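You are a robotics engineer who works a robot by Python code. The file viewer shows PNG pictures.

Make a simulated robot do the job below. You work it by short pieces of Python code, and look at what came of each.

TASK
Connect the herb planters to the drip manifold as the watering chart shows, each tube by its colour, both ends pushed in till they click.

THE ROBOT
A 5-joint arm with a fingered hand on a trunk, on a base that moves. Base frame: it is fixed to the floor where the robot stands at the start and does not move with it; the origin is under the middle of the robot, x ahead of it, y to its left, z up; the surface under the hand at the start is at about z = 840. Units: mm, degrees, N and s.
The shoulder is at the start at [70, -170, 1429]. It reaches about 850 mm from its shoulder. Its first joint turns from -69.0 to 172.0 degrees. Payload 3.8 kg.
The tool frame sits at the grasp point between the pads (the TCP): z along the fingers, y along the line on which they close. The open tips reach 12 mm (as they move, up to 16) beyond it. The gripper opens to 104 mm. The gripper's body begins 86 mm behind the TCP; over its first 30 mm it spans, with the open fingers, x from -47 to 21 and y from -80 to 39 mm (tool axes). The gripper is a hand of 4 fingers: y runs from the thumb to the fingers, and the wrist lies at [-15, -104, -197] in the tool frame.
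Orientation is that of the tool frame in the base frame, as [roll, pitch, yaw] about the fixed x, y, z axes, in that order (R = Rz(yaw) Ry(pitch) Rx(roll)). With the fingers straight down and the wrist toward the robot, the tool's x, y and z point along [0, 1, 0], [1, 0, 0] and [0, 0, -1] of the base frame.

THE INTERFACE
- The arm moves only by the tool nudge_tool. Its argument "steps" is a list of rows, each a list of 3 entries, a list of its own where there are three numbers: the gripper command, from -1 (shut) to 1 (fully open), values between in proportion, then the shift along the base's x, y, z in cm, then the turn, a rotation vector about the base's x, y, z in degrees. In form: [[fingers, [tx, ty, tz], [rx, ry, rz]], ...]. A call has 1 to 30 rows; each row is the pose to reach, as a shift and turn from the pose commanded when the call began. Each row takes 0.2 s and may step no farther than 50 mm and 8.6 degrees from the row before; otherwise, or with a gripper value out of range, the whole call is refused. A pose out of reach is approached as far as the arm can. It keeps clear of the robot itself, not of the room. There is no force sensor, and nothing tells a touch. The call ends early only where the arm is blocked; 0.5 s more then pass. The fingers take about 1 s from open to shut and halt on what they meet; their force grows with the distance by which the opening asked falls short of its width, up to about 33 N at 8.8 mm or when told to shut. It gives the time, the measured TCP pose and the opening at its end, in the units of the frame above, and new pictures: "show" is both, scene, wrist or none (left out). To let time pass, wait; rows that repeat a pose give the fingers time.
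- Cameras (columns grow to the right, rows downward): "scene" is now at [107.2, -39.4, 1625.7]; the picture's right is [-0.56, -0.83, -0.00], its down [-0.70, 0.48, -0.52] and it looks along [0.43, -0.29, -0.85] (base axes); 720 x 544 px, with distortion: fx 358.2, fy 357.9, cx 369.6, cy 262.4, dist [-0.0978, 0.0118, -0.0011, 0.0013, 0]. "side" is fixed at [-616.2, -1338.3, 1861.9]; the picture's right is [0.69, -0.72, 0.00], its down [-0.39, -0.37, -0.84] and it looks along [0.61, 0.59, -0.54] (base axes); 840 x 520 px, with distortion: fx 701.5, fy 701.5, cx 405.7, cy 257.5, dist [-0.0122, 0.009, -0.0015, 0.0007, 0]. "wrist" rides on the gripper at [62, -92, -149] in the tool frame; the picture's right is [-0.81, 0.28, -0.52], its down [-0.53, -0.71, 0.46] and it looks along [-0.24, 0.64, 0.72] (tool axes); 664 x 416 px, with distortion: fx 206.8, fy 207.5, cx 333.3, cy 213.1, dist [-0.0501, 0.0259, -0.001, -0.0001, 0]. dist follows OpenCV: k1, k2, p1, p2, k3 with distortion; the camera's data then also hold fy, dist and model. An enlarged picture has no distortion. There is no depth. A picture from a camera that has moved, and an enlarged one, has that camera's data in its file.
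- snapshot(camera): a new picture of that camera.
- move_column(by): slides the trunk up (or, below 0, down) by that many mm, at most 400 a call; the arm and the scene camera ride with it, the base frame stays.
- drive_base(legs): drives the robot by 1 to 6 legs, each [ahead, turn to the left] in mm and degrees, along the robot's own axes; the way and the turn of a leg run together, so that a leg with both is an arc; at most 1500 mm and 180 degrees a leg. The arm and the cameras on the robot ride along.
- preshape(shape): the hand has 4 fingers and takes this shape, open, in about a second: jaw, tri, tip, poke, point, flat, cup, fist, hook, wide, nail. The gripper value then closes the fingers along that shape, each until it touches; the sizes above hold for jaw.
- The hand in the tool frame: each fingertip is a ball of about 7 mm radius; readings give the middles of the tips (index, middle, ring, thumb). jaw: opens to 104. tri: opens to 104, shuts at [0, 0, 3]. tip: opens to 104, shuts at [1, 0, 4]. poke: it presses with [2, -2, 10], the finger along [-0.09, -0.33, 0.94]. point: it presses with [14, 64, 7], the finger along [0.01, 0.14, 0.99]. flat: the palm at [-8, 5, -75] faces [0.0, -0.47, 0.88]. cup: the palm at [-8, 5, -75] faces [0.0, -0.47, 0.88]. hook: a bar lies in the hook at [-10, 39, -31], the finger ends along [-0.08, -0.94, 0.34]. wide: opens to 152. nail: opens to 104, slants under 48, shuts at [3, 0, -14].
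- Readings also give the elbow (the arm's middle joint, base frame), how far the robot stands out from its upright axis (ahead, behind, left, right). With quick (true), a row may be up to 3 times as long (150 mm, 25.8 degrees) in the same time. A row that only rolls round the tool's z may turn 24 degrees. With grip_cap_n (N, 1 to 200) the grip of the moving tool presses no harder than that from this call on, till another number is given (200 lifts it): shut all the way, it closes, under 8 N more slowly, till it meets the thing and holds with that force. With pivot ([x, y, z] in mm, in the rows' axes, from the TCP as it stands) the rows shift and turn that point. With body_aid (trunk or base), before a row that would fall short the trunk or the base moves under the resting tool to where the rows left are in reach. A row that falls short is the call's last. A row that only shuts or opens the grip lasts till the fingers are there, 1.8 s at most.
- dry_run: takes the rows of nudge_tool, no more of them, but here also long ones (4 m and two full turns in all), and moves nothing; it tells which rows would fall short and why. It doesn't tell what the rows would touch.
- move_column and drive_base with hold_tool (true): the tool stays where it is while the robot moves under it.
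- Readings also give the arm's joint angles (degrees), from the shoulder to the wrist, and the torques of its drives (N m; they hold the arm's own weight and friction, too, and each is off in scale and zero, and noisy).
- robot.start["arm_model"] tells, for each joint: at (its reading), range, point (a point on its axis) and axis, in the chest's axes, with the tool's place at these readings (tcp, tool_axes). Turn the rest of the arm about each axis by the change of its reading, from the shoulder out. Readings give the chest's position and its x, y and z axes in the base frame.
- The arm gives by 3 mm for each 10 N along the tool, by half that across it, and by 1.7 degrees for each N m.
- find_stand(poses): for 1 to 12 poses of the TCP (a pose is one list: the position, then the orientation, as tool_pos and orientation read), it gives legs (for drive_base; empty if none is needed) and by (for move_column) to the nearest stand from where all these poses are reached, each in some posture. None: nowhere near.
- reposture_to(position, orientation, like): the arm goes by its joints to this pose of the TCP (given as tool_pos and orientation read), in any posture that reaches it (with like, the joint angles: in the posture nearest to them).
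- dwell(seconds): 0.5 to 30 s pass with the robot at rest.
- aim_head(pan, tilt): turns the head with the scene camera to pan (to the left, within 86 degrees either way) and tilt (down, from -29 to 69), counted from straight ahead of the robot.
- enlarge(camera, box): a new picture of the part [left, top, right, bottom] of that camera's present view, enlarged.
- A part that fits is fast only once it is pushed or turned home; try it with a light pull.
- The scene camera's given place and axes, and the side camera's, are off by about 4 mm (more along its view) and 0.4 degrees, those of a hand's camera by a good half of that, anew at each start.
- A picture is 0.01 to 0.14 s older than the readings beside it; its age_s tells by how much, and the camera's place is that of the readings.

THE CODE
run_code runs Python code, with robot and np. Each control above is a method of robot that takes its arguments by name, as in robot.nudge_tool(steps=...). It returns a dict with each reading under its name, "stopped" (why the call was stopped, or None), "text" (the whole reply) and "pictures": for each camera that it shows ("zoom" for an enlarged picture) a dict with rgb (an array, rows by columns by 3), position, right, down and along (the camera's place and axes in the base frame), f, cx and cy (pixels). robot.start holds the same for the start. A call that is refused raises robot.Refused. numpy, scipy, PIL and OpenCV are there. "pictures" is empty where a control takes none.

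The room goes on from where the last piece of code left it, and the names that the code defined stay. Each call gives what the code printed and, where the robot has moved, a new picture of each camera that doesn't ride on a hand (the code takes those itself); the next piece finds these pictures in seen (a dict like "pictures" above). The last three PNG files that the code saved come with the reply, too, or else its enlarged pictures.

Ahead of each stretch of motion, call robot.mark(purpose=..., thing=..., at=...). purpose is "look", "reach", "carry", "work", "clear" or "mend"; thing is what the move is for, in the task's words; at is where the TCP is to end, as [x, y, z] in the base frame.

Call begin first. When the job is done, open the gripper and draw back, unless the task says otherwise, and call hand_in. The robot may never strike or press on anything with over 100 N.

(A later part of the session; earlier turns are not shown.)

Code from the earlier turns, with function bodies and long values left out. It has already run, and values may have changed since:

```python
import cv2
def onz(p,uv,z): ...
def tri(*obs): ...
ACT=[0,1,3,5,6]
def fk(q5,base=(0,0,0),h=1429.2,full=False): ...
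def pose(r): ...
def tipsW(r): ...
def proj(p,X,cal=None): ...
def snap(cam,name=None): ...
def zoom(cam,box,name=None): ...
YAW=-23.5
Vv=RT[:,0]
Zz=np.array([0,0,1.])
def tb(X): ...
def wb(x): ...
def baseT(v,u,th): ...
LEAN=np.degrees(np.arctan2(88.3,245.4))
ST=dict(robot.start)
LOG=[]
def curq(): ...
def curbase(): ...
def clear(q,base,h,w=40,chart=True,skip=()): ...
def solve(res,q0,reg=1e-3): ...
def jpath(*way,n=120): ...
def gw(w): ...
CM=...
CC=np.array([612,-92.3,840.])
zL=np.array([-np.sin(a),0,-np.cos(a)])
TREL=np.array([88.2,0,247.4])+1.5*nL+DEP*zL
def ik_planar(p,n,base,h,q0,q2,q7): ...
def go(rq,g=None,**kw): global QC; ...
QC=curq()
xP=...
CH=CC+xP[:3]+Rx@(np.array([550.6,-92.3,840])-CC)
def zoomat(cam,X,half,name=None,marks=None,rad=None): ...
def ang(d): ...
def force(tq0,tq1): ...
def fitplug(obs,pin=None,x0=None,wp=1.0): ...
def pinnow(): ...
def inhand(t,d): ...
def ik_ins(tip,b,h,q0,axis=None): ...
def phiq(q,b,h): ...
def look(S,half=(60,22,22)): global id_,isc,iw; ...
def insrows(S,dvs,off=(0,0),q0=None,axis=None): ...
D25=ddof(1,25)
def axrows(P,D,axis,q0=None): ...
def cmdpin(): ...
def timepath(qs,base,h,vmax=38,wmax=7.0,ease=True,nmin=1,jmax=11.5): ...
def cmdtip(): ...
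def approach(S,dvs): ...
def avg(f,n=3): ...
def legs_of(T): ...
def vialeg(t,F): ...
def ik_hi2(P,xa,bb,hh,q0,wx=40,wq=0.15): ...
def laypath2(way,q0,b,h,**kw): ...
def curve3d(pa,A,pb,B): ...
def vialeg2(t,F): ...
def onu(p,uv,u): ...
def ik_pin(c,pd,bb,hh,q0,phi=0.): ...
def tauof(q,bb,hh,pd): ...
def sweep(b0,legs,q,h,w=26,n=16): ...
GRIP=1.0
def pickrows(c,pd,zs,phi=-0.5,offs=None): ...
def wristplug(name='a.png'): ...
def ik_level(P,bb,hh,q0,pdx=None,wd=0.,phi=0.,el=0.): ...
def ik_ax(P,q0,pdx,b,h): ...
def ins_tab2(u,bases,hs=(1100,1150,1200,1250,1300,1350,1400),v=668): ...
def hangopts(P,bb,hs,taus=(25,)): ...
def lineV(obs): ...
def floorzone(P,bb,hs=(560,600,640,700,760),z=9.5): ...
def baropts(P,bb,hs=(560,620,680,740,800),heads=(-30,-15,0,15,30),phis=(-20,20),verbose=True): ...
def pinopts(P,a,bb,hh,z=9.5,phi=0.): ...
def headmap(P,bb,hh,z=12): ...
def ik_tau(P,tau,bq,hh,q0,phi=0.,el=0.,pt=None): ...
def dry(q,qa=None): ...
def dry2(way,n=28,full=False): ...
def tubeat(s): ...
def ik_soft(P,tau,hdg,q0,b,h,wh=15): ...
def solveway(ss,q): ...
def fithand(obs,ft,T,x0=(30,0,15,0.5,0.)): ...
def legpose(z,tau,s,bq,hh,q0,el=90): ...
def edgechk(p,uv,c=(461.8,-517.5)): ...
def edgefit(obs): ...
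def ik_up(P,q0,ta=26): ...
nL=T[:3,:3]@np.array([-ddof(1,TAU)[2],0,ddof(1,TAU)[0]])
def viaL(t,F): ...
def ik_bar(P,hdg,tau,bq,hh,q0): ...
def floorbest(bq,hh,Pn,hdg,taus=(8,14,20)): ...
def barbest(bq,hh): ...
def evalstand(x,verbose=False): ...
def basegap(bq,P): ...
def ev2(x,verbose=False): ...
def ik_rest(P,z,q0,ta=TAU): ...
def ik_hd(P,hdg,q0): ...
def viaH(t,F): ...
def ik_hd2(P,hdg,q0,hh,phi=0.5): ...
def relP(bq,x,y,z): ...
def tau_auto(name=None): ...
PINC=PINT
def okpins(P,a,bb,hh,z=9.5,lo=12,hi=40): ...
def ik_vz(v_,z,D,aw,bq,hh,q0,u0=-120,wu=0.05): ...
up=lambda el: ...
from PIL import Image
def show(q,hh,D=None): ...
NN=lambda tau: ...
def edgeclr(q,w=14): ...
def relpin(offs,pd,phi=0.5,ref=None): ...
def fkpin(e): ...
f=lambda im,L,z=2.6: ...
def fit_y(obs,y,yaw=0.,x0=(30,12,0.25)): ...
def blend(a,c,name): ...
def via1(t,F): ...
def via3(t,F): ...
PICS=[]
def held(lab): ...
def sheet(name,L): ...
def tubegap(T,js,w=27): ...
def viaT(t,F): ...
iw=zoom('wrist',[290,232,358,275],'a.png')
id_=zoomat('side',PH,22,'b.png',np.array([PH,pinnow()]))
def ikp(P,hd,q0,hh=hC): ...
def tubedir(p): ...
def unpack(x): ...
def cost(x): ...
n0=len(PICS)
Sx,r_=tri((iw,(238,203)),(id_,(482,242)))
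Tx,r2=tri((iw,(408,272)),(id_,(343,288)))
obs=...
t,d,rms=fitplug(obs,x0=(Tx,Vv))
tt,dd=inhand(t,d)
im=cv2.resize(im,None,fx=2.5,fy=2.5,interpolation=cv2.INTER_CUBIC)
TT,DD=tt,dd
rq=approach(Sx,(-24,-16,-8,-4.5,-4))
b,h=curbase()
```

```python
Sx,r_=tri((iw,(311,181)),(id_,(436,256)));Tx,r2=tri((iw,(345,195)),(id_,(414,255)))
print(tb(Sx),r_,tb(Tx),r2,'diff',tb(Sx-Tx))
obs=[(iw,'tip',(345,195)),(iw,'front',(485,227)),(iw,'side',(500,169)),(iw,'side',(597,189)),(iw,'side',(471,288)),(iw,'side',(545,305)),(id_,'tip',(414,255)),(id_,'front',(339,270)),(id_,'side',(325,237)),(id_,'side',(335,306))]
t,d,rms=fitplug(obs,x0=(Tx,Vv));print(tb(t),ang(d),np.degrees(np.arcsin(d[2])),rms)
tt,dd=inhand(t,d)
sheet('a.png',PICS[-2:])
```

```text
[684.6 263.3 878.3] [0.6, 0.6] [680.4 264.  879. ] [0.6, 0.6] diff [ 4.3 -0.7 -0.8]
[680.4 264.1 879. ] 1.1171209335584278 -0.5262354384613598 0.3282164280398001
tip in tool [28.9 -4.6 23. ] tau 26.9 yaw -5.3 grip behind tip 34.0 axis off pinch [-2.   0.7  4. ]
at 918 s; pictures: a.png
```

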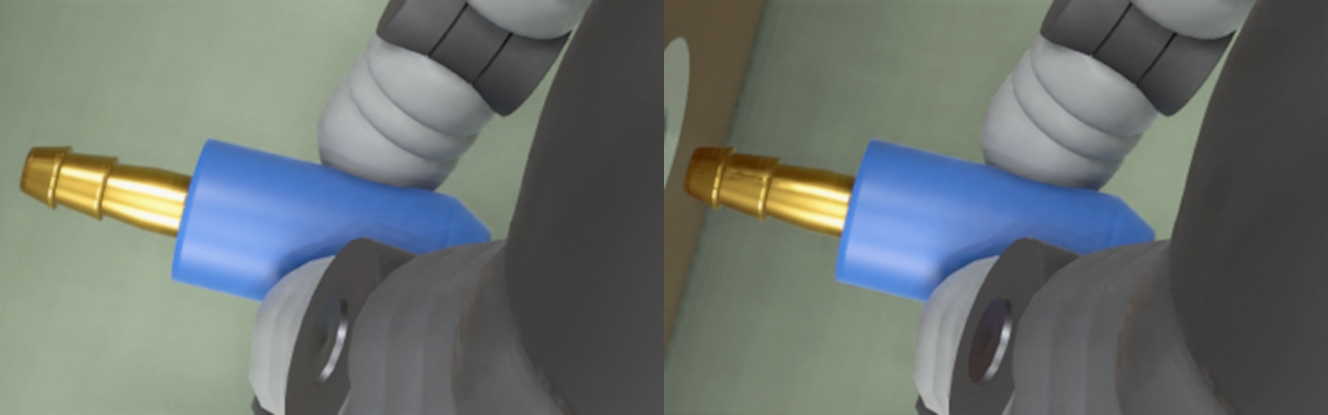

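```python
tqa=ST['joint torques']
go(insrows(cmdtip()+(Sx-Tx),(-1.5,2,6,9,10)))
print(tb(force(tqa,ST['joint torques'])))
look(Sx,half=(40,22,22));held('in')
```

```text
t 919.3 tcp(tab) [658.  258.1 886.2] w 3.8 q [ 16.9  25.   79.6 -96.2 150.3] base(tab) [  0.5 149.3] th 50.24 h 1363.0 | fk err [ 0.7 -0.4 -0.9] [ 0. -0. -0.]
  q-QC [-0.2  0.1  0.6 -0.6 -0.8] lag(tab) [-1.5 -1.1  1.5]
[-4.7 -0.1  0.4]
pred tip/socket px  wrist [[293.0, 200.0], [377.0, 205.0]] side [[432.0, 259.0], [393.0, 271.0]] scene [[354.0, 254.0], [352.0, 290.0]]
in sep 22.4 3.8 [1.0, 9.4, 5.6] [-1.4, -13.0, 2.7]
at 919 s; pictures: scene, side, a.png, b.png, c.png
```

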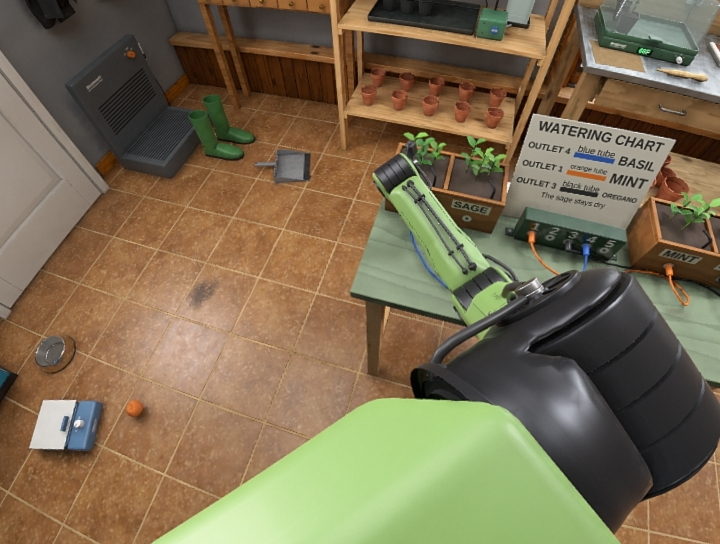

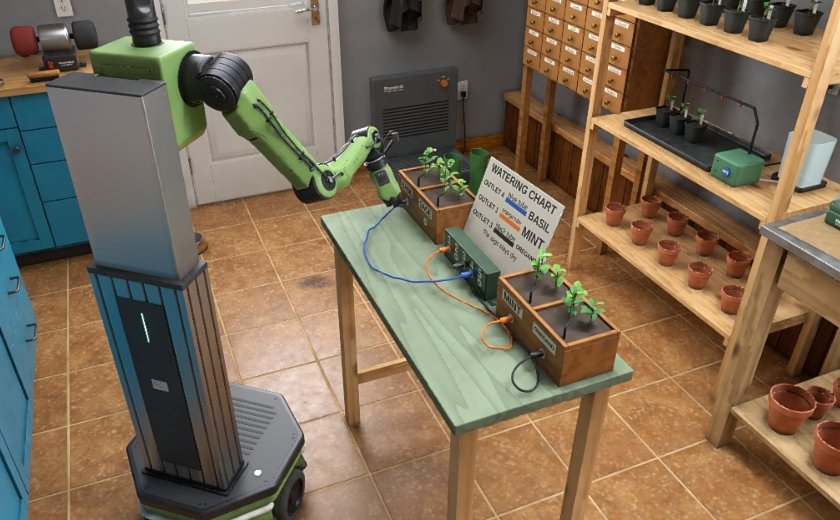

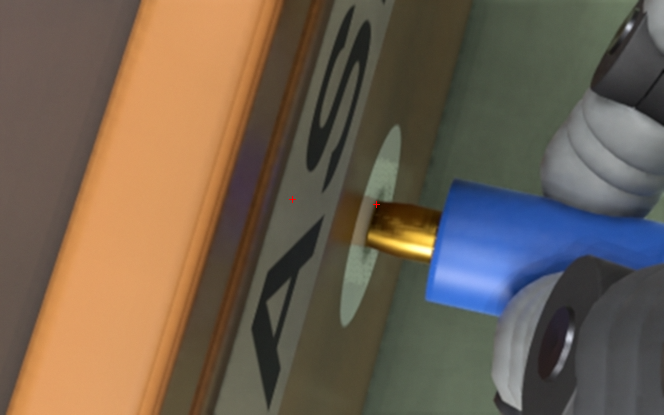

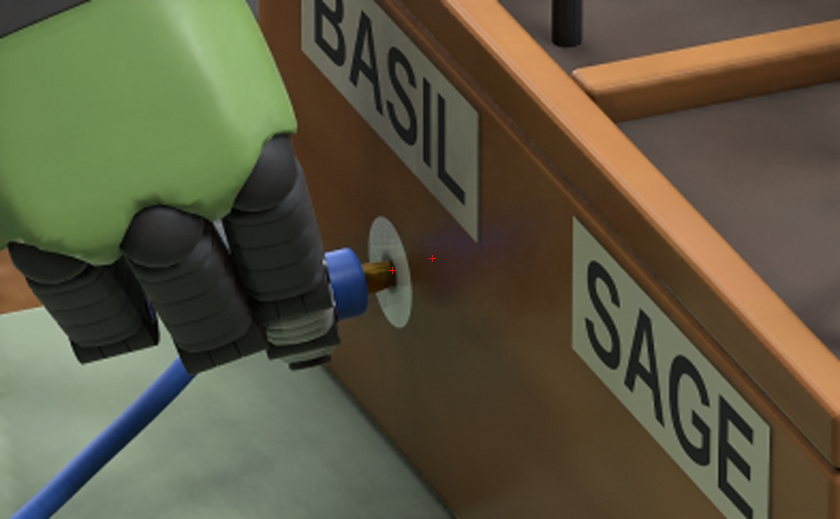

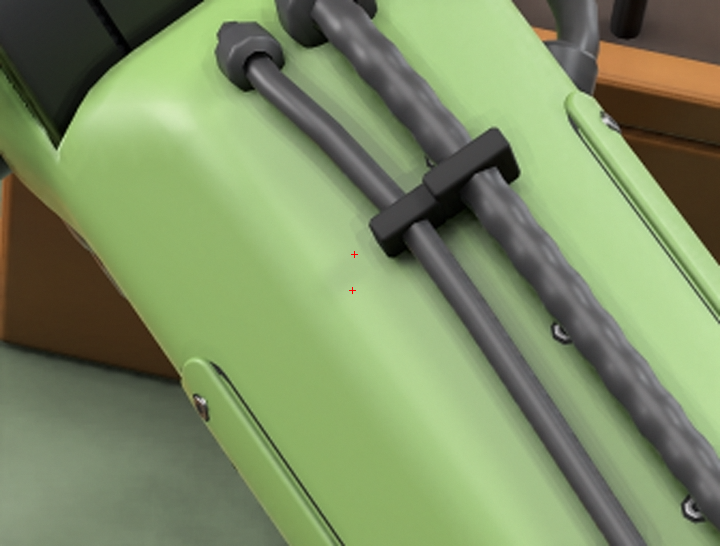

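```python
c0=cmdtip();b,h=curbase();q=QC;qs=[];T=pose(ST);ym=-T[:3,1];ym-=Vv*(ym@Vv);nn=T[:3,:3]@NN(26.5)
for dv,du in ((0.5,0),(2.5,0.5),(5.5,1.7),(8.5,3),(11.5,4.2),(14,5.0),(15,5.3)):
    q,e=ik_ins(c0+Vv*dv+ym*du+nn*min(1.2,dv*0.4),b,h,q);assert e<0.05;qs.append(q)
print(qs[-1].round(),clear(qs[-1],b,h,w=14)['plL'])
go(np.array(qs),grip_cap_n=20)
print(tb(force(tqa,ST['joint torques'])))
id_=zoomat('side',Sx,22,'a.png',np.array([Sx,Sx-28.5*Vv]));iw=zoomat('wrist',Sx,45,'b.png');held('push')
```

```text
[ 20.  25.  75. -94. 150.] (-3, 7)
t 921.0 tcp(tab) [670.  259.2 887.7] w 2.0 q [ 19.5  25.1  75.9 -95.3 149.2] base(tab) [ -3.4 148.2] th 50.22 h 1362.6 | fk err [-2.5  2.  -1.6] [ 0.   0.1 -0.1]
  q-QC [-0.4  0.1  1.1 -1.5 -0.9] lag(tab) [-4.5 -3.   1.7]
[-12.8  -8.5   7.9]
push sep 19.7 2.0 [1.0, 9.4, 5.6] [0.5, -10.3, 3.3]
at 921 s; pictures: scene, side, a.png, b.png
```

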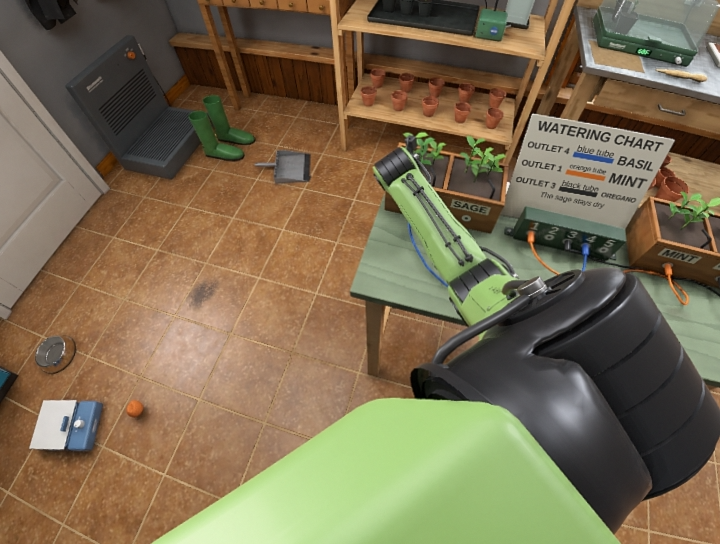

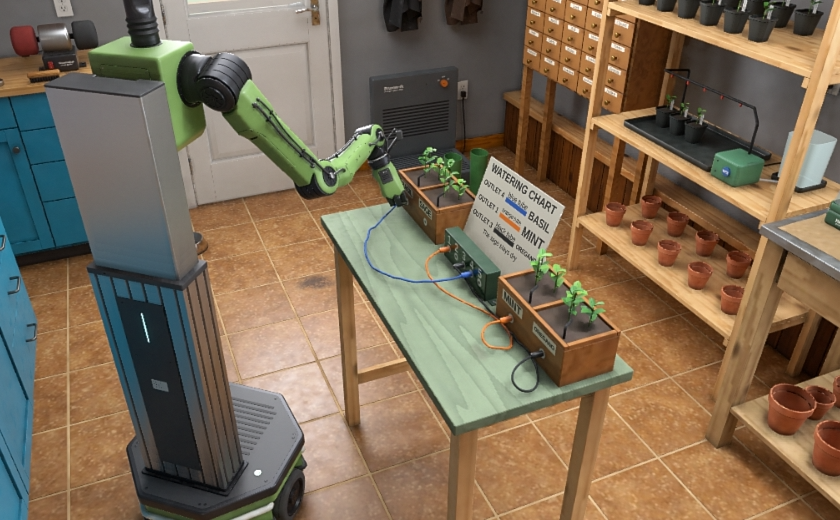

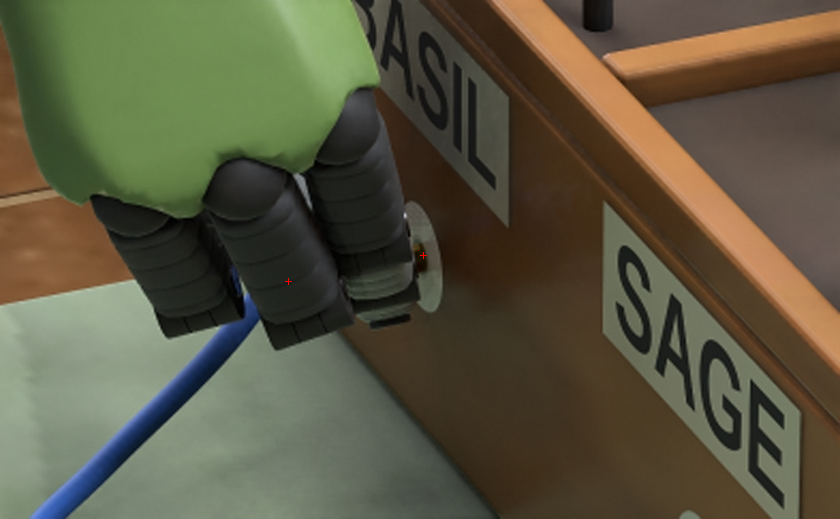

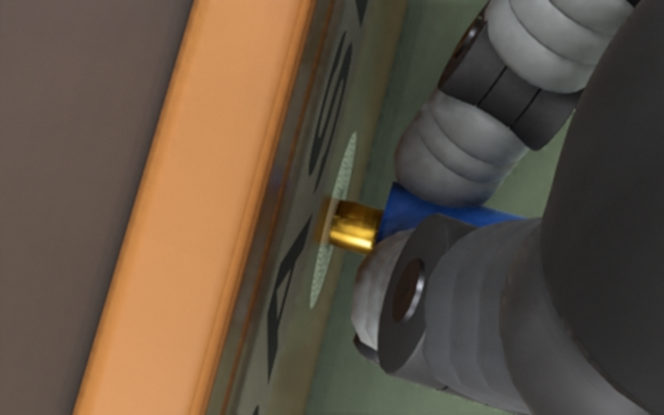

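```python
robot.mark(purpose='mend',thing='blue tube plug in the basil socket',at=(pose(ST)[:3,3]-Vv*11).round().tolist())
b,h=curbase();cN=cmdtip();base0=cN-(Vv*15+ym*5.3+nn*1.2);q=QC;qs=[]
for o in (Vv*11+ym*2.5+nn*0.8,Vv*9+ym*0.8+nn*0.6,Vv*9+ym*0.8+nn*0.6,Vv*4+nn*1.5,Vv*-0.8+nn*2.8,Vv*-0.8+nn*2.8):
    q,e=ik_ins(base0+o,b,h,q);assert e<0.05;qs.append(q)
go(np.array(qs),g=[-1,-1,gw(23),gw(23),gw(23),gw(23)])
id_=zoomat('side',Sx,22,'a.png',np.array([Sx,pinnow()]));iw=zoom('wrist',[290,232,358,275],'b.png')
```

```text
t 923.4 tcp(tab) [658.1 260.7 882.2] w 23.6 q [ 17.   24.8  79.2 -95.8 150.3] base(tab) [  0.9 149.8] th 50.24 h 1362.7 | fk err [ 0.5 -1.   0.9] [ 0. -0. -0.]
  q-QC [-0.   0.1  0.5 -0.7 -1. ] lag(tab) [-1.  -0.6  2.2]
at 923 s; pictures: scene, side, a.png, b.png
```

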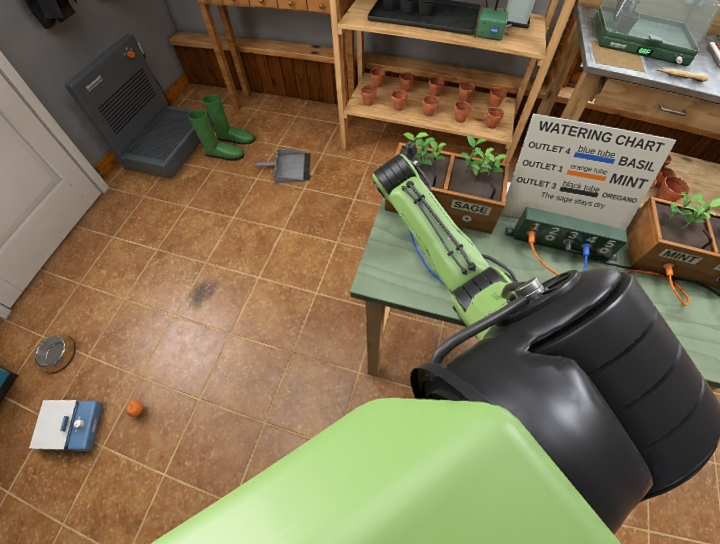

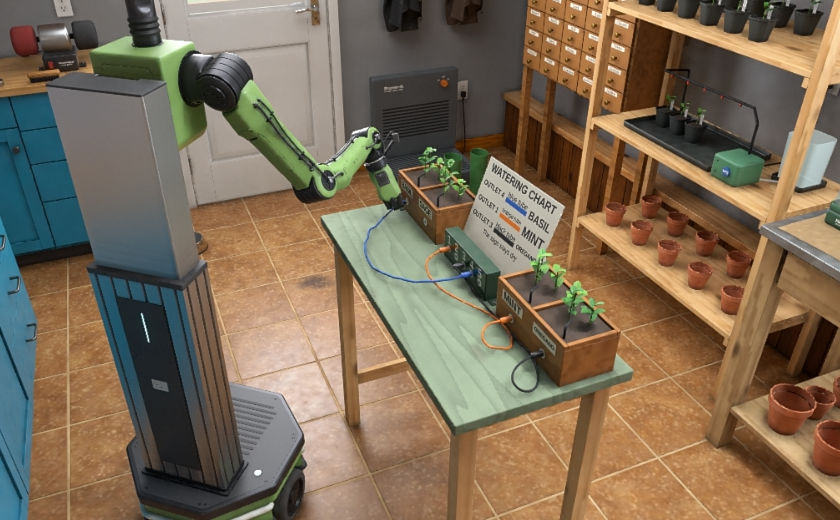

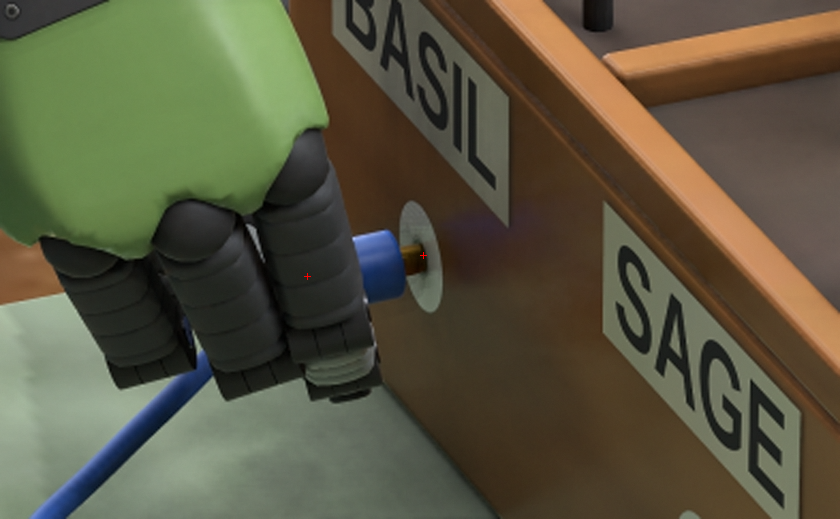

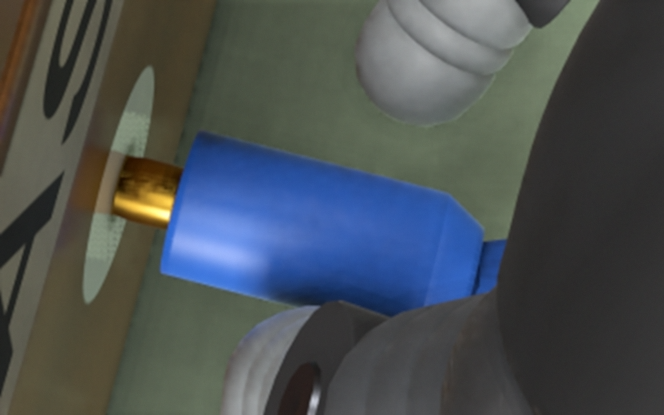

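```python
obs=[(iw,'front',(180,202)),(iw,'side',(200,132)),(iw,'side',(445,192)),(iw,'side',(163,272)),(iw,'side',(295,305)),(iw,'rear',(478,268)),(id_,'front',(393,264)),(id_,'side',(358,235)),(id_,'side',(385,229)),(id_,'side',(372,303)),(id_,'side',(396,298))]
t,d,rms=fitplug(obs,x0=(Sx+Vv*10,Vv));print(tb(t),ang(d),np.degrees(np.arcsin(d[2])),rms)
tt,dd=inhand(t,d);print(ST['fingertips'])
T=pose(ST);Tm=fk(curq(),*curbase())
for TT_ in (T,Tm):
    P=Sx-Vv*24.5;print('socket axis at the pinch, tool frame',((P-TT_[:3,3])@TT_[:3,:3]).round(1))
print(proj(id_,tipsW(ST)[[0,3]]).round())
```

```text
[695.4 264.9 877. ] 0.22155815131722997 0.27720623303292846 0.24514326720373414
tip in tool [30.6 -4.6 21.9] tau 25.6 yaw -4.9 grip behind tip 35.8 axis off pinch [-1.6 -1.4  3. ]
[[0.0, 18.6, 3.7], [-9.8, -4.5, -48.0], [-25.2, -6.4, -54.9], [-0.1, -18.9, 3.3]]
socket axis at the pinch, tool frame [-0.2 -0.8  5.1]
socket axis at the pinch, tool frame [-1.5 -1.1  5.6]
[[334. 351.]
 [281. 202.]]
at 923 s; pictures: none, as the robot has not moved
```

```python
robot.mark(purpose='work',thing='blue tube plug into the basil planter',at=(pose(ST)[:3,3]+Vv*8).round().tolist())
c0=cmdtip()+nn*2.0+Vv*0.8+ym*0.3;b,h=curbase()
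q,e=ik_ins(c0,b,h,QC)
go(np.array([q,q]),g=[GRIP,-1],grip_cap_n=24)
tqb=ST['joint torques'];print(tb(force(tqa,tqb)));held('regrip')
qs=[]
for dv,du in ((2.5,0.5),(5.5,1.5),(8.5,2.7),(11.5,3.7),(14,4.4),(15,4.6)):
    q,e=ik_ins(c0+Vv*dv+ym*du,b,h,q);assert e<0.05;qs.append(q)
f_=ST['fingertips']
if f_[0][1]-f_[3][1]>18.5:
    go(np.array(qs));print(tb(force(tqa,ST['joint torques'])));held('push')
id_=zoomat('side',Sx,22,'a.png',np.array([Sx,Sx-28.5*Vv]));sheet('b.png',PICS[-2:])
```

```text
t 925.1 tcp(tab) [659.5 260.7 881.3] w 7.6 q [ 17.2  24.8  78.6 -95.3 150.3] base(tab) [  0.9 149.8] th 50.24 h 1362.7 | fk err [ 0.8 -0.8  0.5] [-0.1  0.  -0. ]
  q-QC [ 0.   0.2  0.4 -0.7 -1. ] lag(tab) [-0.1 -1.5  2.6]
[0.2 0.5 0.1]
regrip sep 23.1 7.6 [1.0, 9.3, 2.9] [0.4, -13.8, 3.5]
t 926.4 tcp(tab) [667.  261.9 881.4] w 7.9 q [ 19.3  24.7  75.4 -94.4 149.7] base(tab) [ -2.8 148.8] th 50.23 h 1363.1 | fk err [-0.9  1.4  0. ] [ 0.1 -0.  -0. ]
  q-QC [-0.6 -0.1  1.2 -1.4 -0.5] lag(tab) [-6.3 -2.  -0. ]
[-15.3  -3.9   3. ]
push sep 21.3 7.9 [0.7, 9.6, 3.3] [-0.8, -11.7, 1.6]
at 926 s; pictures: scene, side, a.png, b.png
```

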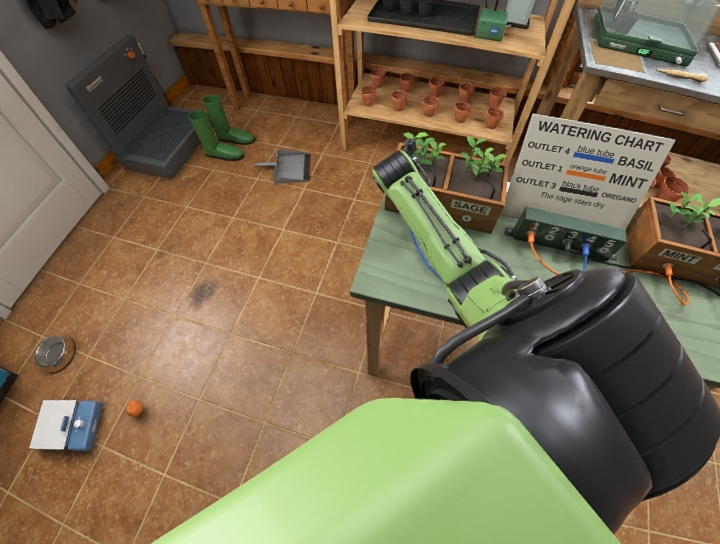

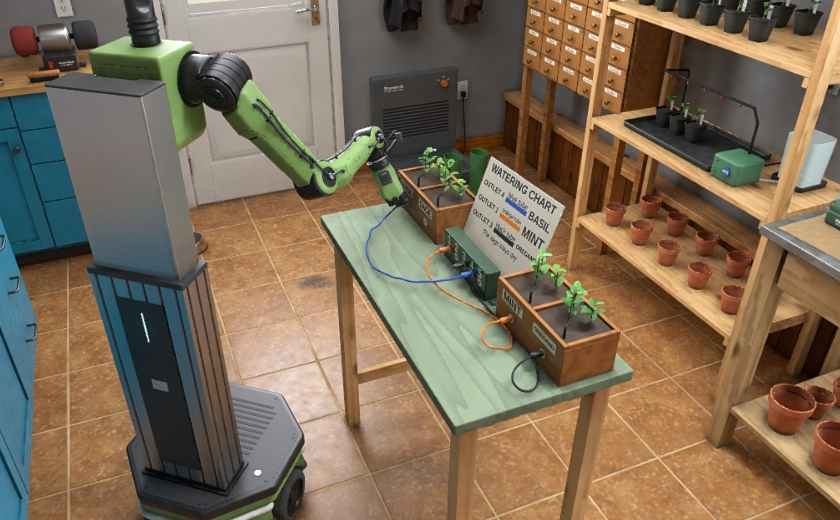

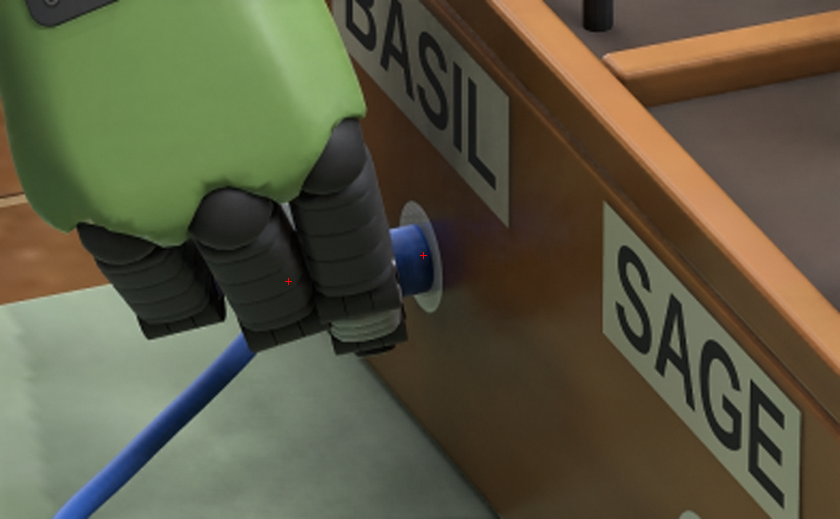

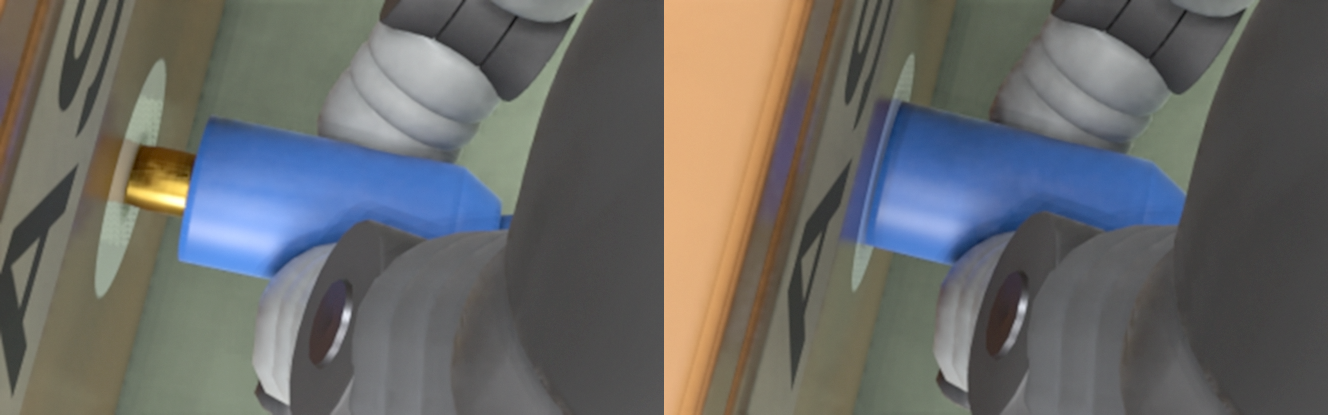

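```python
c0=cmdtip();b,h=curbase();q=QC;qs=[]
for dv,du in ((-3,-1.2),(-7.5,-2.8),(-11,-4),(-12.3,-4.4)):
    q,e=ik_ins(c0+Vv*dv+ym*du,b,h,q);assert e<0.05;qs.append(q)
go(np.array(qs))
print(tb(force(tqa,ST['joint torques'])),tb(force(tqb,ST['joint torques'])))
id_=zoomat('side',Sx,22,'a.png',np.array([Sx,Sx-28.5*Vv]));held('pull');sheet('b.png',PICS[-2:])
zs_=zoom('side',[330,185,560,365],'c.png')
```

```text
t 927.5 tcp(tab) [664.  262.8 881.2] w 7.8 q [ 17.8  24.8  77.8 -94.7 150.3] base(tab) [  1.2 150.6] th 50.25 h 1362.8 | fk err [0.8 0.2 1.5] [ 0.1 -0.1  0. ]
  q-QC [ 0.2  0.2  0.3 -0.4 -0.8] lag(tab) [1.1 0.5 3.3]
[ 5.8  1.3 -1.6] [ 5.6  0.8 -1.7]
pull sep 22.3 7.8 [0.7, 9.6, 3.3] [1.1, -12.7, 1.7]
at 928 s; pictures: scene, side, a.png, b.png, c.png
```

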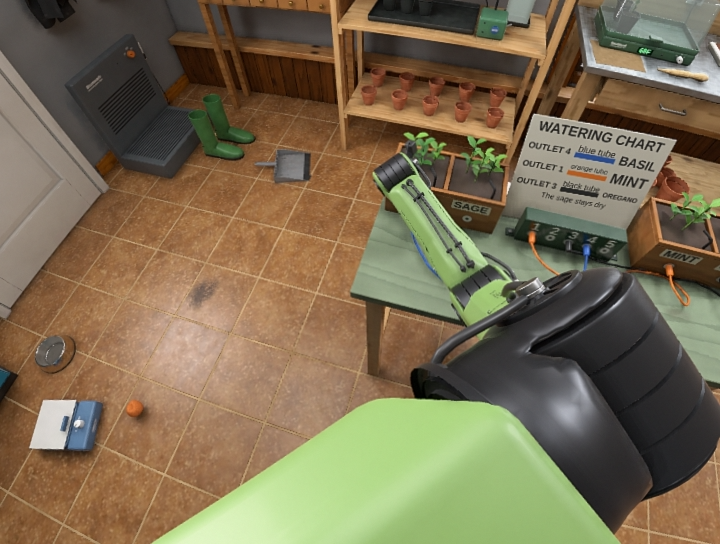

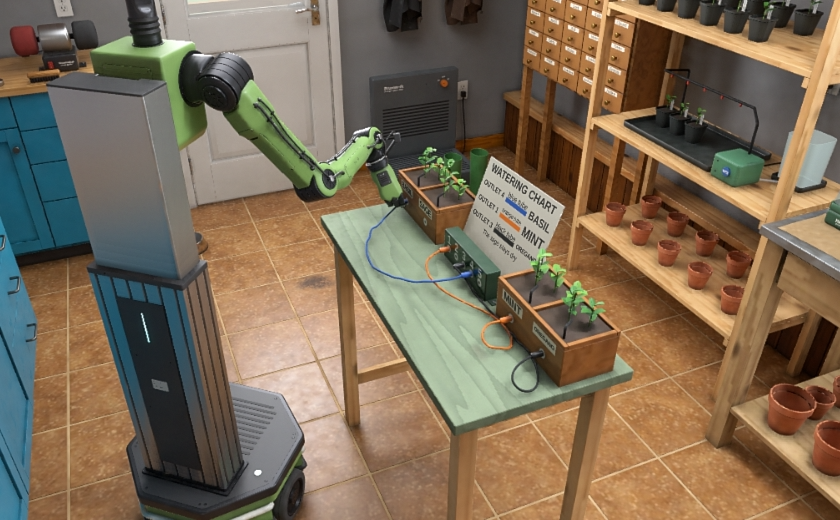

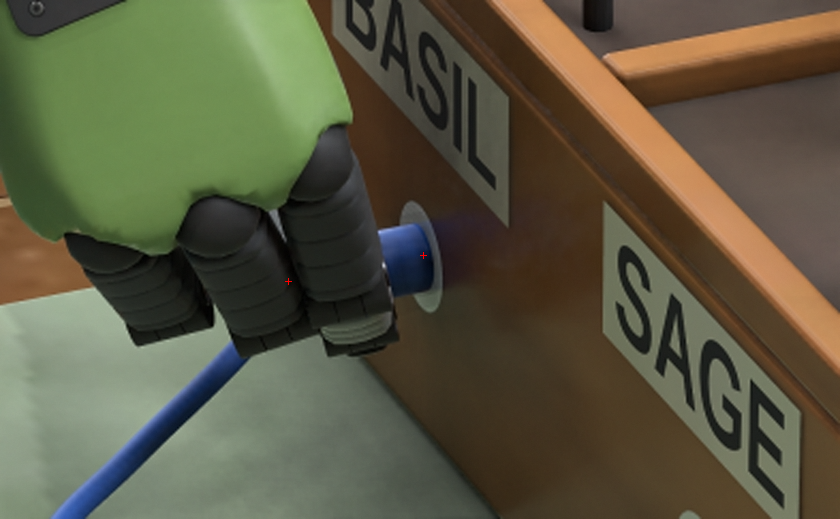

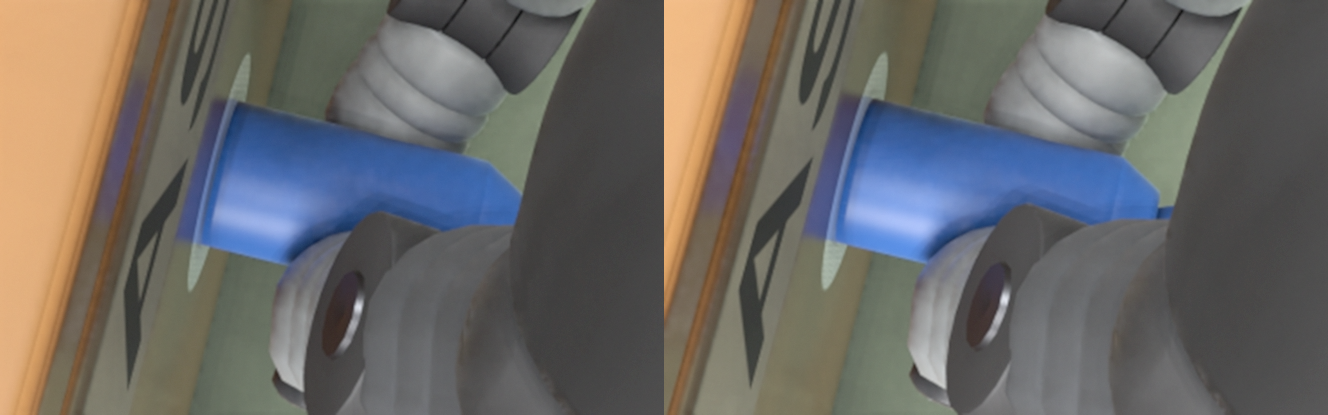

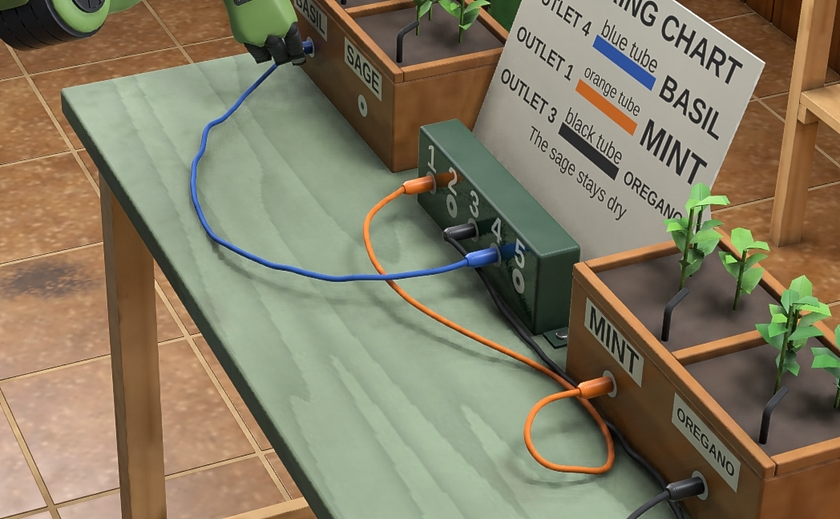

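```python
print('xP',xP,'CH',CH)
for e in LOG:
    if e['time_s']<108:
        c=e['chest position'];a=e['chest axes'][0]
        print(e['time_s'],e['shape'],'w',e['width'],tb(np.array(e['tool_pos'])).round(),np.array(e['joint angles'])[ACT].round(),'base',tb([c[0],c[1],c[2]]).round(),round(np.degrees(np.arctan2(a[1],a[0]))-YAW,1))
```

```text
xP [212.7 -22.1  -0.7   0.5  -0.4   4.2] CH [ 763.5 -118.9  840. ]
1.5 jaw w 103.5 [ 494. -581. 1074.] [-53. 100.  62.  28. 100.] base [   1.    0. 1429.] 8.0
2.4 tri w 102.4 [ 493. -580. 1073.] [-53. 100.  62.  28. 100.] base [   1.   -1. 1428.] 8.0
6.5 tri w 58.9 [ 631.  -92. 1132.] [  45.    3.   81. -109.    6.] base [   1.   -1. 1428.] 8.0
7.8 tri w 59.0 [ 630.  -92. 1071.] [  45.    3.   81. -108.    6.] base [   0.   -1. 1369.] 8.0
10.5 tri w 0.0 [ 637.  -92. 1072.] [  46.    3.   79. -108.    6.] base [   0.   -1. 1369.] 8.0
11.4 tri w 0.0 [ 638.  -90. 1086.] [  46.    3.   79. -108.    6.] base [   2.   -0. 1383.] 8.0
12.3 tri w 0.0 [ 625.  -92. 1092.] [  45.    3.   83. -110.    6.] base [   1.    0. 1383.] 8.0
14.1 tri w 0.0 [ 626.  -94. 1192.] [  45.    3.   83. -111.    6.] base [   1.   -0. 1484.] 8.0
15.9 tri w 0.0 [ 814. -123. 1192.] [  45.    3.   82. -111.    6.] base [ 199.   16. 1484.] 3.7
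18.2 tri w 0.0 [ 677. -150. 1194.] [  45.    3.   83. -111.    6.] base [  65.   10. 1484.] 1.6
19.1 jaw w 97.7 [ 679. -152. 1194.] [  45.    3.   83. -111.    6.] base [  67.   10. 1483.] 1.7
32.7 jaw w 54.0 [ 302. -141. 1018.] [-32.   1.  61.  96.   0.] base [  67.   10. 1483.] 1.7
35.2 jaw w 55.7 [ 303. -142.  861.] [-31.   1.  61.  96.   0.] base [  66.   11. 1327.] 1.7
38.4 jaw w 0.8 [ 378. -147.  854.] [-23.   2.  58.  90.   1.] base [  66.   11. 1327.] 1.7
41.4 jaw w 0.1 [ 364. -138.  951.] [-52.   2. 119.  30.   1.] base [  66.   11. 1327.] 1.7
45.1 jaw w 0.1 [ 365. -138.  952.] [-49.   2. 111.  35.   1.] base [  66.    9. 1361.] 1.7
47.7 jaw w 0.1 [ 365. -140.  952.] [-48.   2. 108.  37.   1.] base [  67.    9. 1375.] 1.7
49.0 jaw w 0.1 [ 388. -136.  988.] [-50.   2. 127.   9.   1.] base [  67.   10. 1375.] 1.7
50.2 jaw w 0.1 [ 387. -139.  987.] [-48.   2. 120.  14.   1.] base [  66.   11. 1406.] 1.7
55.5 jaw w 0.1 [ 617. -148. 1046.] [  30.    2.   96. -108.   -8.] base [  66.   11. 1406.] 1.7
57.0 jaw w 0.1 [ 616. -149. 1124.] [  30.    2.   96. -108.   -8.] base [  68.    9. 1482.] 1.7
58.6 jaw w 0.1 [ 618. -133. 1154.] [  33.    0.   97. -113.   -6.] base [  67.    9. 1482.] 1.7
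62.8 jaw w 0.1 [ 780. -127. 1167.] [ 60.  -0.  45. -83.  -7.] base [  67.    9. 1482.] 1.7
64.3 jaw w 0.1 [ 786. -115. 1169.] [ 62.  -1.  42. -81. -12.] base [  67.    9. 1482.] 1.7
65.8 jaw w 0.1 [ 790. -114. 1114.] [ 64.  -1.  42. -82. -11.] base [  60.   11. 1401.] 1.6
67.0 jaw w 0.1 [ 787. -117. 1126.] [ 61.  -1.  42. -81. -12.] base [  68.   10. 1442.] 1.7
68.6 jaw w 0.1 [ 806. -148. 1143.] [ 64.   1.  39. -77. -13.] base [  68.   10. 1442.] 1.7
69.7 jaw w 0.1 [ 803. -141. 1125.] [ 62.   1.  40. -76. -11.] base [  68.   10. 1442.] 1.7
70.9 jaw w 0.1 [ 804. -143. 1075.] [ 62.   1.  40. -76. -11.] base [  67.   10. 1394.] 1.7
72.0 jaw w 0.1 [ 804. -142. 1027.] [ 62.   1.  40. -75. -11.] base [  67.   11. 1345.] 1.7
73.3 jaw w 0.1 [ 820. -141. 1021.] [ 67.   1.  27. -67. -11.] base [  66.   11. 1345.] 1.7
82.1 jaw w 97.7 [ 820. -142. 1017.] [ 67.   1.  27. -66. -11.] base [  67.   11. 1345.] 1.7
87.2 jaw w 97.7 [ 821. -143. 1136.] [ 67.   1.  26. -66. -11.] base [  68.    9. 1464.] 1.7
94.0 jaw w 97.7 [ 602. -149. 1135.] [ 67.   1.  26. -66. -11.] base [-150.    3. 1466.] 1.6
99.6 tip w 92.5 [ 599. -149. 1137.] [ 67.   1.  26. -66. -11.] base [-154.    4. 1464.] 1.6
at 928 s; pictures: none, as the robot has not moved
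```

```python
L=[(275,66),(250,91),(225,117),(207,128),(200,155),(194,185),(198,212),(212,237),(245,255),(280,268),(325,279),(380,277),(425,272),(465,263)]
for z in (843,860): print(z,[tb(onz(zs_,uv,z))[:2].round().astype(int).tolist() for uv in L])
Lo=[(400,191),(375,210),(367,235),(375,263),(400,291),(440,319),(490,345),(540,367)]
for z in (843,865): print('or',z,[tb(onz(zs_,uv,z))[:2].round().astype(int).tolist() for uv in Lo])
print(CM,CC,nL,zL,TREL)
for vb in (85,):
  bb=baseT(vb,35,2)
  for hh,zz in ((1484,1030),(1484,1170),(1400,1030)):
    o=[]
    for v_ in (480,520,560,600,700,800,835):
        n=wb([np.cos(np.radians(LEAN)),0,-np.sin(np.radians(LEAN))])
        q,e=ik_planar(wb([v_,-117,zz]),n,bb,hh,[40,0,80,-100,-7],0,-7);o.append('%d:%s%s'%(v_,q[[0,2,3]].round().astype(int),'' if e<0.5 else '!'))
    print(vb,hh,zz,' '.join(o))
```

```text
843 [[658, 300], [614, 259], [571, 218], [546, 204], [522, 156], [497, 105], [484, 58], [481, 12], [499, -28], [520, -60], [551, -92], [597, -108], [638, -117], [678, -117]]
860 [[647, 270], [603, 230], [561, 189], [537, 176], [512, 129], [488, 79], [476, 32], [473, -13], [490, -52], [511, -83], [541, -115], [587, -131], [627, -139], [666, -140]]
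or 843 [[675, 18], [639, -4], [615, -40], [603, -86], [605, -135], [619, -188], [642, -239], [666, -283]]
or 865 [[660, -14], [625, -35], [601, -71], [589, -116], [591, -164], [605, -215], [627, -265], [651, -309]]
{'TL': [639, 67.5, 1087.4], 'TR': [638.5, -252, 1087.4], 'BL': [550.6, 67.5, 842], 'BR': [550.6, -252.4, 842], 'KR': [674, -252.3, 842.3], 'KL': [674, 67.5, 842.3]} [612.  -92.3 840. ] [ 1.  0. -0.] [-0.3  0.  -0.9] [ 75.4   0.  207.4]
85 1484 1030 480:[  -1  119 -101] 520:[  6 111 -99] 560:[ 12 103 -98] 600:[ 18  94 -95] 700:[ 36  64 -83] 800:[ 63  12 -54]! 835:[ 63  12 -49]!
85 1484 1170 480:[   4  138 -114]! 520:[  12  129 -114]! 560:[  19  119 -114]! 600:[  27  109 -114]! 700:[  44   80 -106] 800:[ 67  32 -81] 835:[ 76  12 -67]!
85 1400 1030 480:[   4  130 -114]! 520:[  11  122 -114]! 560:[  18  113 -114] 600:[  24  103 -110] 700:[ 40  75 -98] 800:[ 71  12 -65]! 835:[ 71  12 -60]!
at 928 s; pictures: none, as the robot has not moved
```

```python
b,h=curbase();bq=b
def ikd(P,q0,ph=-3,w=0.1):
    def res(x):
        T=fk(x,b,h);return np.r_[tb(T[:3,3]+T[:3,:3]@PINC)-P,60*(T[2,1]-np.sin(np.radians(ph))),w*(x-q0),3*max(0,x[4]-160),3*max(0,-110-x[3]),3*max(0,10-x[1])]
    return solve(res,q0)[0]
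for P in ([585,165,850],[570,225,850],[555,283,850]):
    for ph in (-15,-8,0):
        q=ikd(np.array(P),QC,ph);T=fk(q,b,h);print('z tool',tb(T[:3,2]).round(2),'y hdg %.0f'%ang(T[:3,1]),end=' ');show(q,h,D25)
```

```text
z tool [ 0.4  0.1 -0.9] y hdg -103 [   2   27   92 -106  160] pin [585. 165. 850.] el -3 hdg -13 phi -15 tab 1 min 1 base 654 floor 841
z tool [ 0.3  0.1 -1. ] y hdg -98 [   6   27   87 -110  147] pin [585. 165. 850.] el -11 hdg -6 phi -8 tab 2 min 2 base 663 floor 842
z tool [ 0.   0.1 -1. ] y hdg -80 [   8   28   84 -110  122] pin [585. 165. 850.] el -23 hdg 12 phi -4 tab 2 min 2 base 665 floor 842
z tool [ 0.3  0.2 -0.9] y hdg -101 [   9   22   87 -110  151] pin [570. 225. 850.] el -11 hdg -8 phi -15 tab 0 min 0 base 656 floor 840
z tool [ 0.   0.2 -1. ] y hdg -81 [  11   23   84 -110  125] pin [570. 225. 850.] el -22 hdg 13 phi -11 tab 1 min 1 base 659 floor 841
z tool [ 0.1  0.3 -0.9] y hdg -15 [-16  34 103 -60  89] pin [570. 225. 850.] el -5 hdg 76 phi -2 tab 4 min 4 base 655 floor 844
z tool [ 0.1  0.3 -1. ] y hdg -88 [  15   18   82 -110  133] pin [555. 283. 850.] el -21 hdg 9 phi -17 tab -1 min -1 base 653 floor 839
z tool [ 0.   0.5 -0.9] y hdg -22 [ -8  25 102 -66  93] pin [555. 283. 850.] el 0 hdg 68 phi -9 tab 2 min 2 base 653 floor 842
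z tool [ 0.   0.5 -0.9] y hdg -8 [-13  28 102 -51  84] pin [555. 283. 850.] el 3 hdg 82 phi -1 tab 4 min 4 base 651 floor 844
at 928 s; pictures: none, as the robot has not moved
```

```python
T=fk(QC,b,h);zt=T[:3,2];c0=cmdpin()
rl=axrows([c0+Vv*1.5,c0+Vv*1.5-zt*10,c0-zt*30-Vv*6],DD,Vv)
qa=ikd(np.array([612,190,905]),rl[-1],-18);qb=ikd(np.array([585,168,872]),qa,-15);qd=ikd(np.array([583,168,851]),qb,-15)
rq=timepath(jpath(rl[-1],qa,qb,qd),b,h,vmax=32)
for q in rq: show(q,h,D25)
robot.mark(purpose='clear',thing='blue tube plug in the basil socket',at=fk(rl[-1],b,h)[:3,3].round().tolist())
go(np.vstack([rl[:1],rl]),g=[GRIP,gw(27),gw(27),gw(27)])
robot.mark(purpose='reach',thing='slack of the blue tube',at=fk(qd,b,h)[:3,3].round().tolist())
go(rq,g=np.r_[gw(27),gw(20),[-1]*(len(rq)-2)],grip_cap_n=5)
print(tb(tipsW(ST)[[0,3]]),tb(force(tqa,ST['joint torques'])))
zs_=zoom('side',[330,185,490,300],'a.png');p=snap('wrist','b.png');id_=zoomat('side',Sx,22,'c.png',np.array([Sx,Sx-28.5*Vv]))
```

```text
[  14   27   89 -104  153] pin [648. 246. 915.] el 0 hdg -6 phi -23 tab 63 min 26 base 735 floor 903
[  12   29   94 -108  155] pin [641. 227. 927.] el 2 hdg -9 phi -22 tab 76 min 34 base 741 floor 916
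[   8   29   96 -110  158] pin [623. 204. 917.] el 2 hdg -10 phi -19 tab 67 min 50 base 726 floor 907
[   5   29   97 -110  159] pin [607. 185. 899.] el 1 hdg -12 phi -17 tab 50 min 50 base 705 floor 890
[   2   28   96 -109  160] pin [590. 171. 879.] el -1 hdg -12 phi -15 tab 29 min 29 base 681 floor 869
[   2   27   94 -107  160] pin [583. 168. 860.] el -2 hdg -13 phi -15 tab 11 min 11 base 663 floor 851
[   2   27   92 -106  160] pin [583. 168. 851.] el -3 hdg -12 phi -15 tab 2 min 2 base 655 floor 842
t 929.7 tcp(tab) [643.8 250.4 905.6] w 28.2 q [  14.6   25.8   87.2 -102.5  150.8] base(tab) [  0.2 150.6] th 50.24 h 1362.8 | fk err [-0.5  1.7  1.3] [ 0.1 -0.1 -0. ]
  q-QC [-0.1  0.2  0.6 -0.6 -0.7] lag(tab) [-0.8 -0.6  2.6]
t 931.6 tcp(tab) [578.6 164.5 854.6] w 0.0 q [   1.5   27.1   92.3 -106.5  158.8] base(tab) [ -0.2 150.3] th 50.24 h 1362.8 | fk err [-0.7  0.7 -0. ] [-0.   0.1 -0.1]
  q-QC [-0.1  0.1  0.3 -0.6 -0.9] lag(tab) [-1.5 -1.6  0.8]
[[581.5 161.5 851.1]
 [580.9 171.  853. ]] [1.8 1.3 0.8]
at 932 s; pictures: scene, side, a.png, b.png, c.png
```

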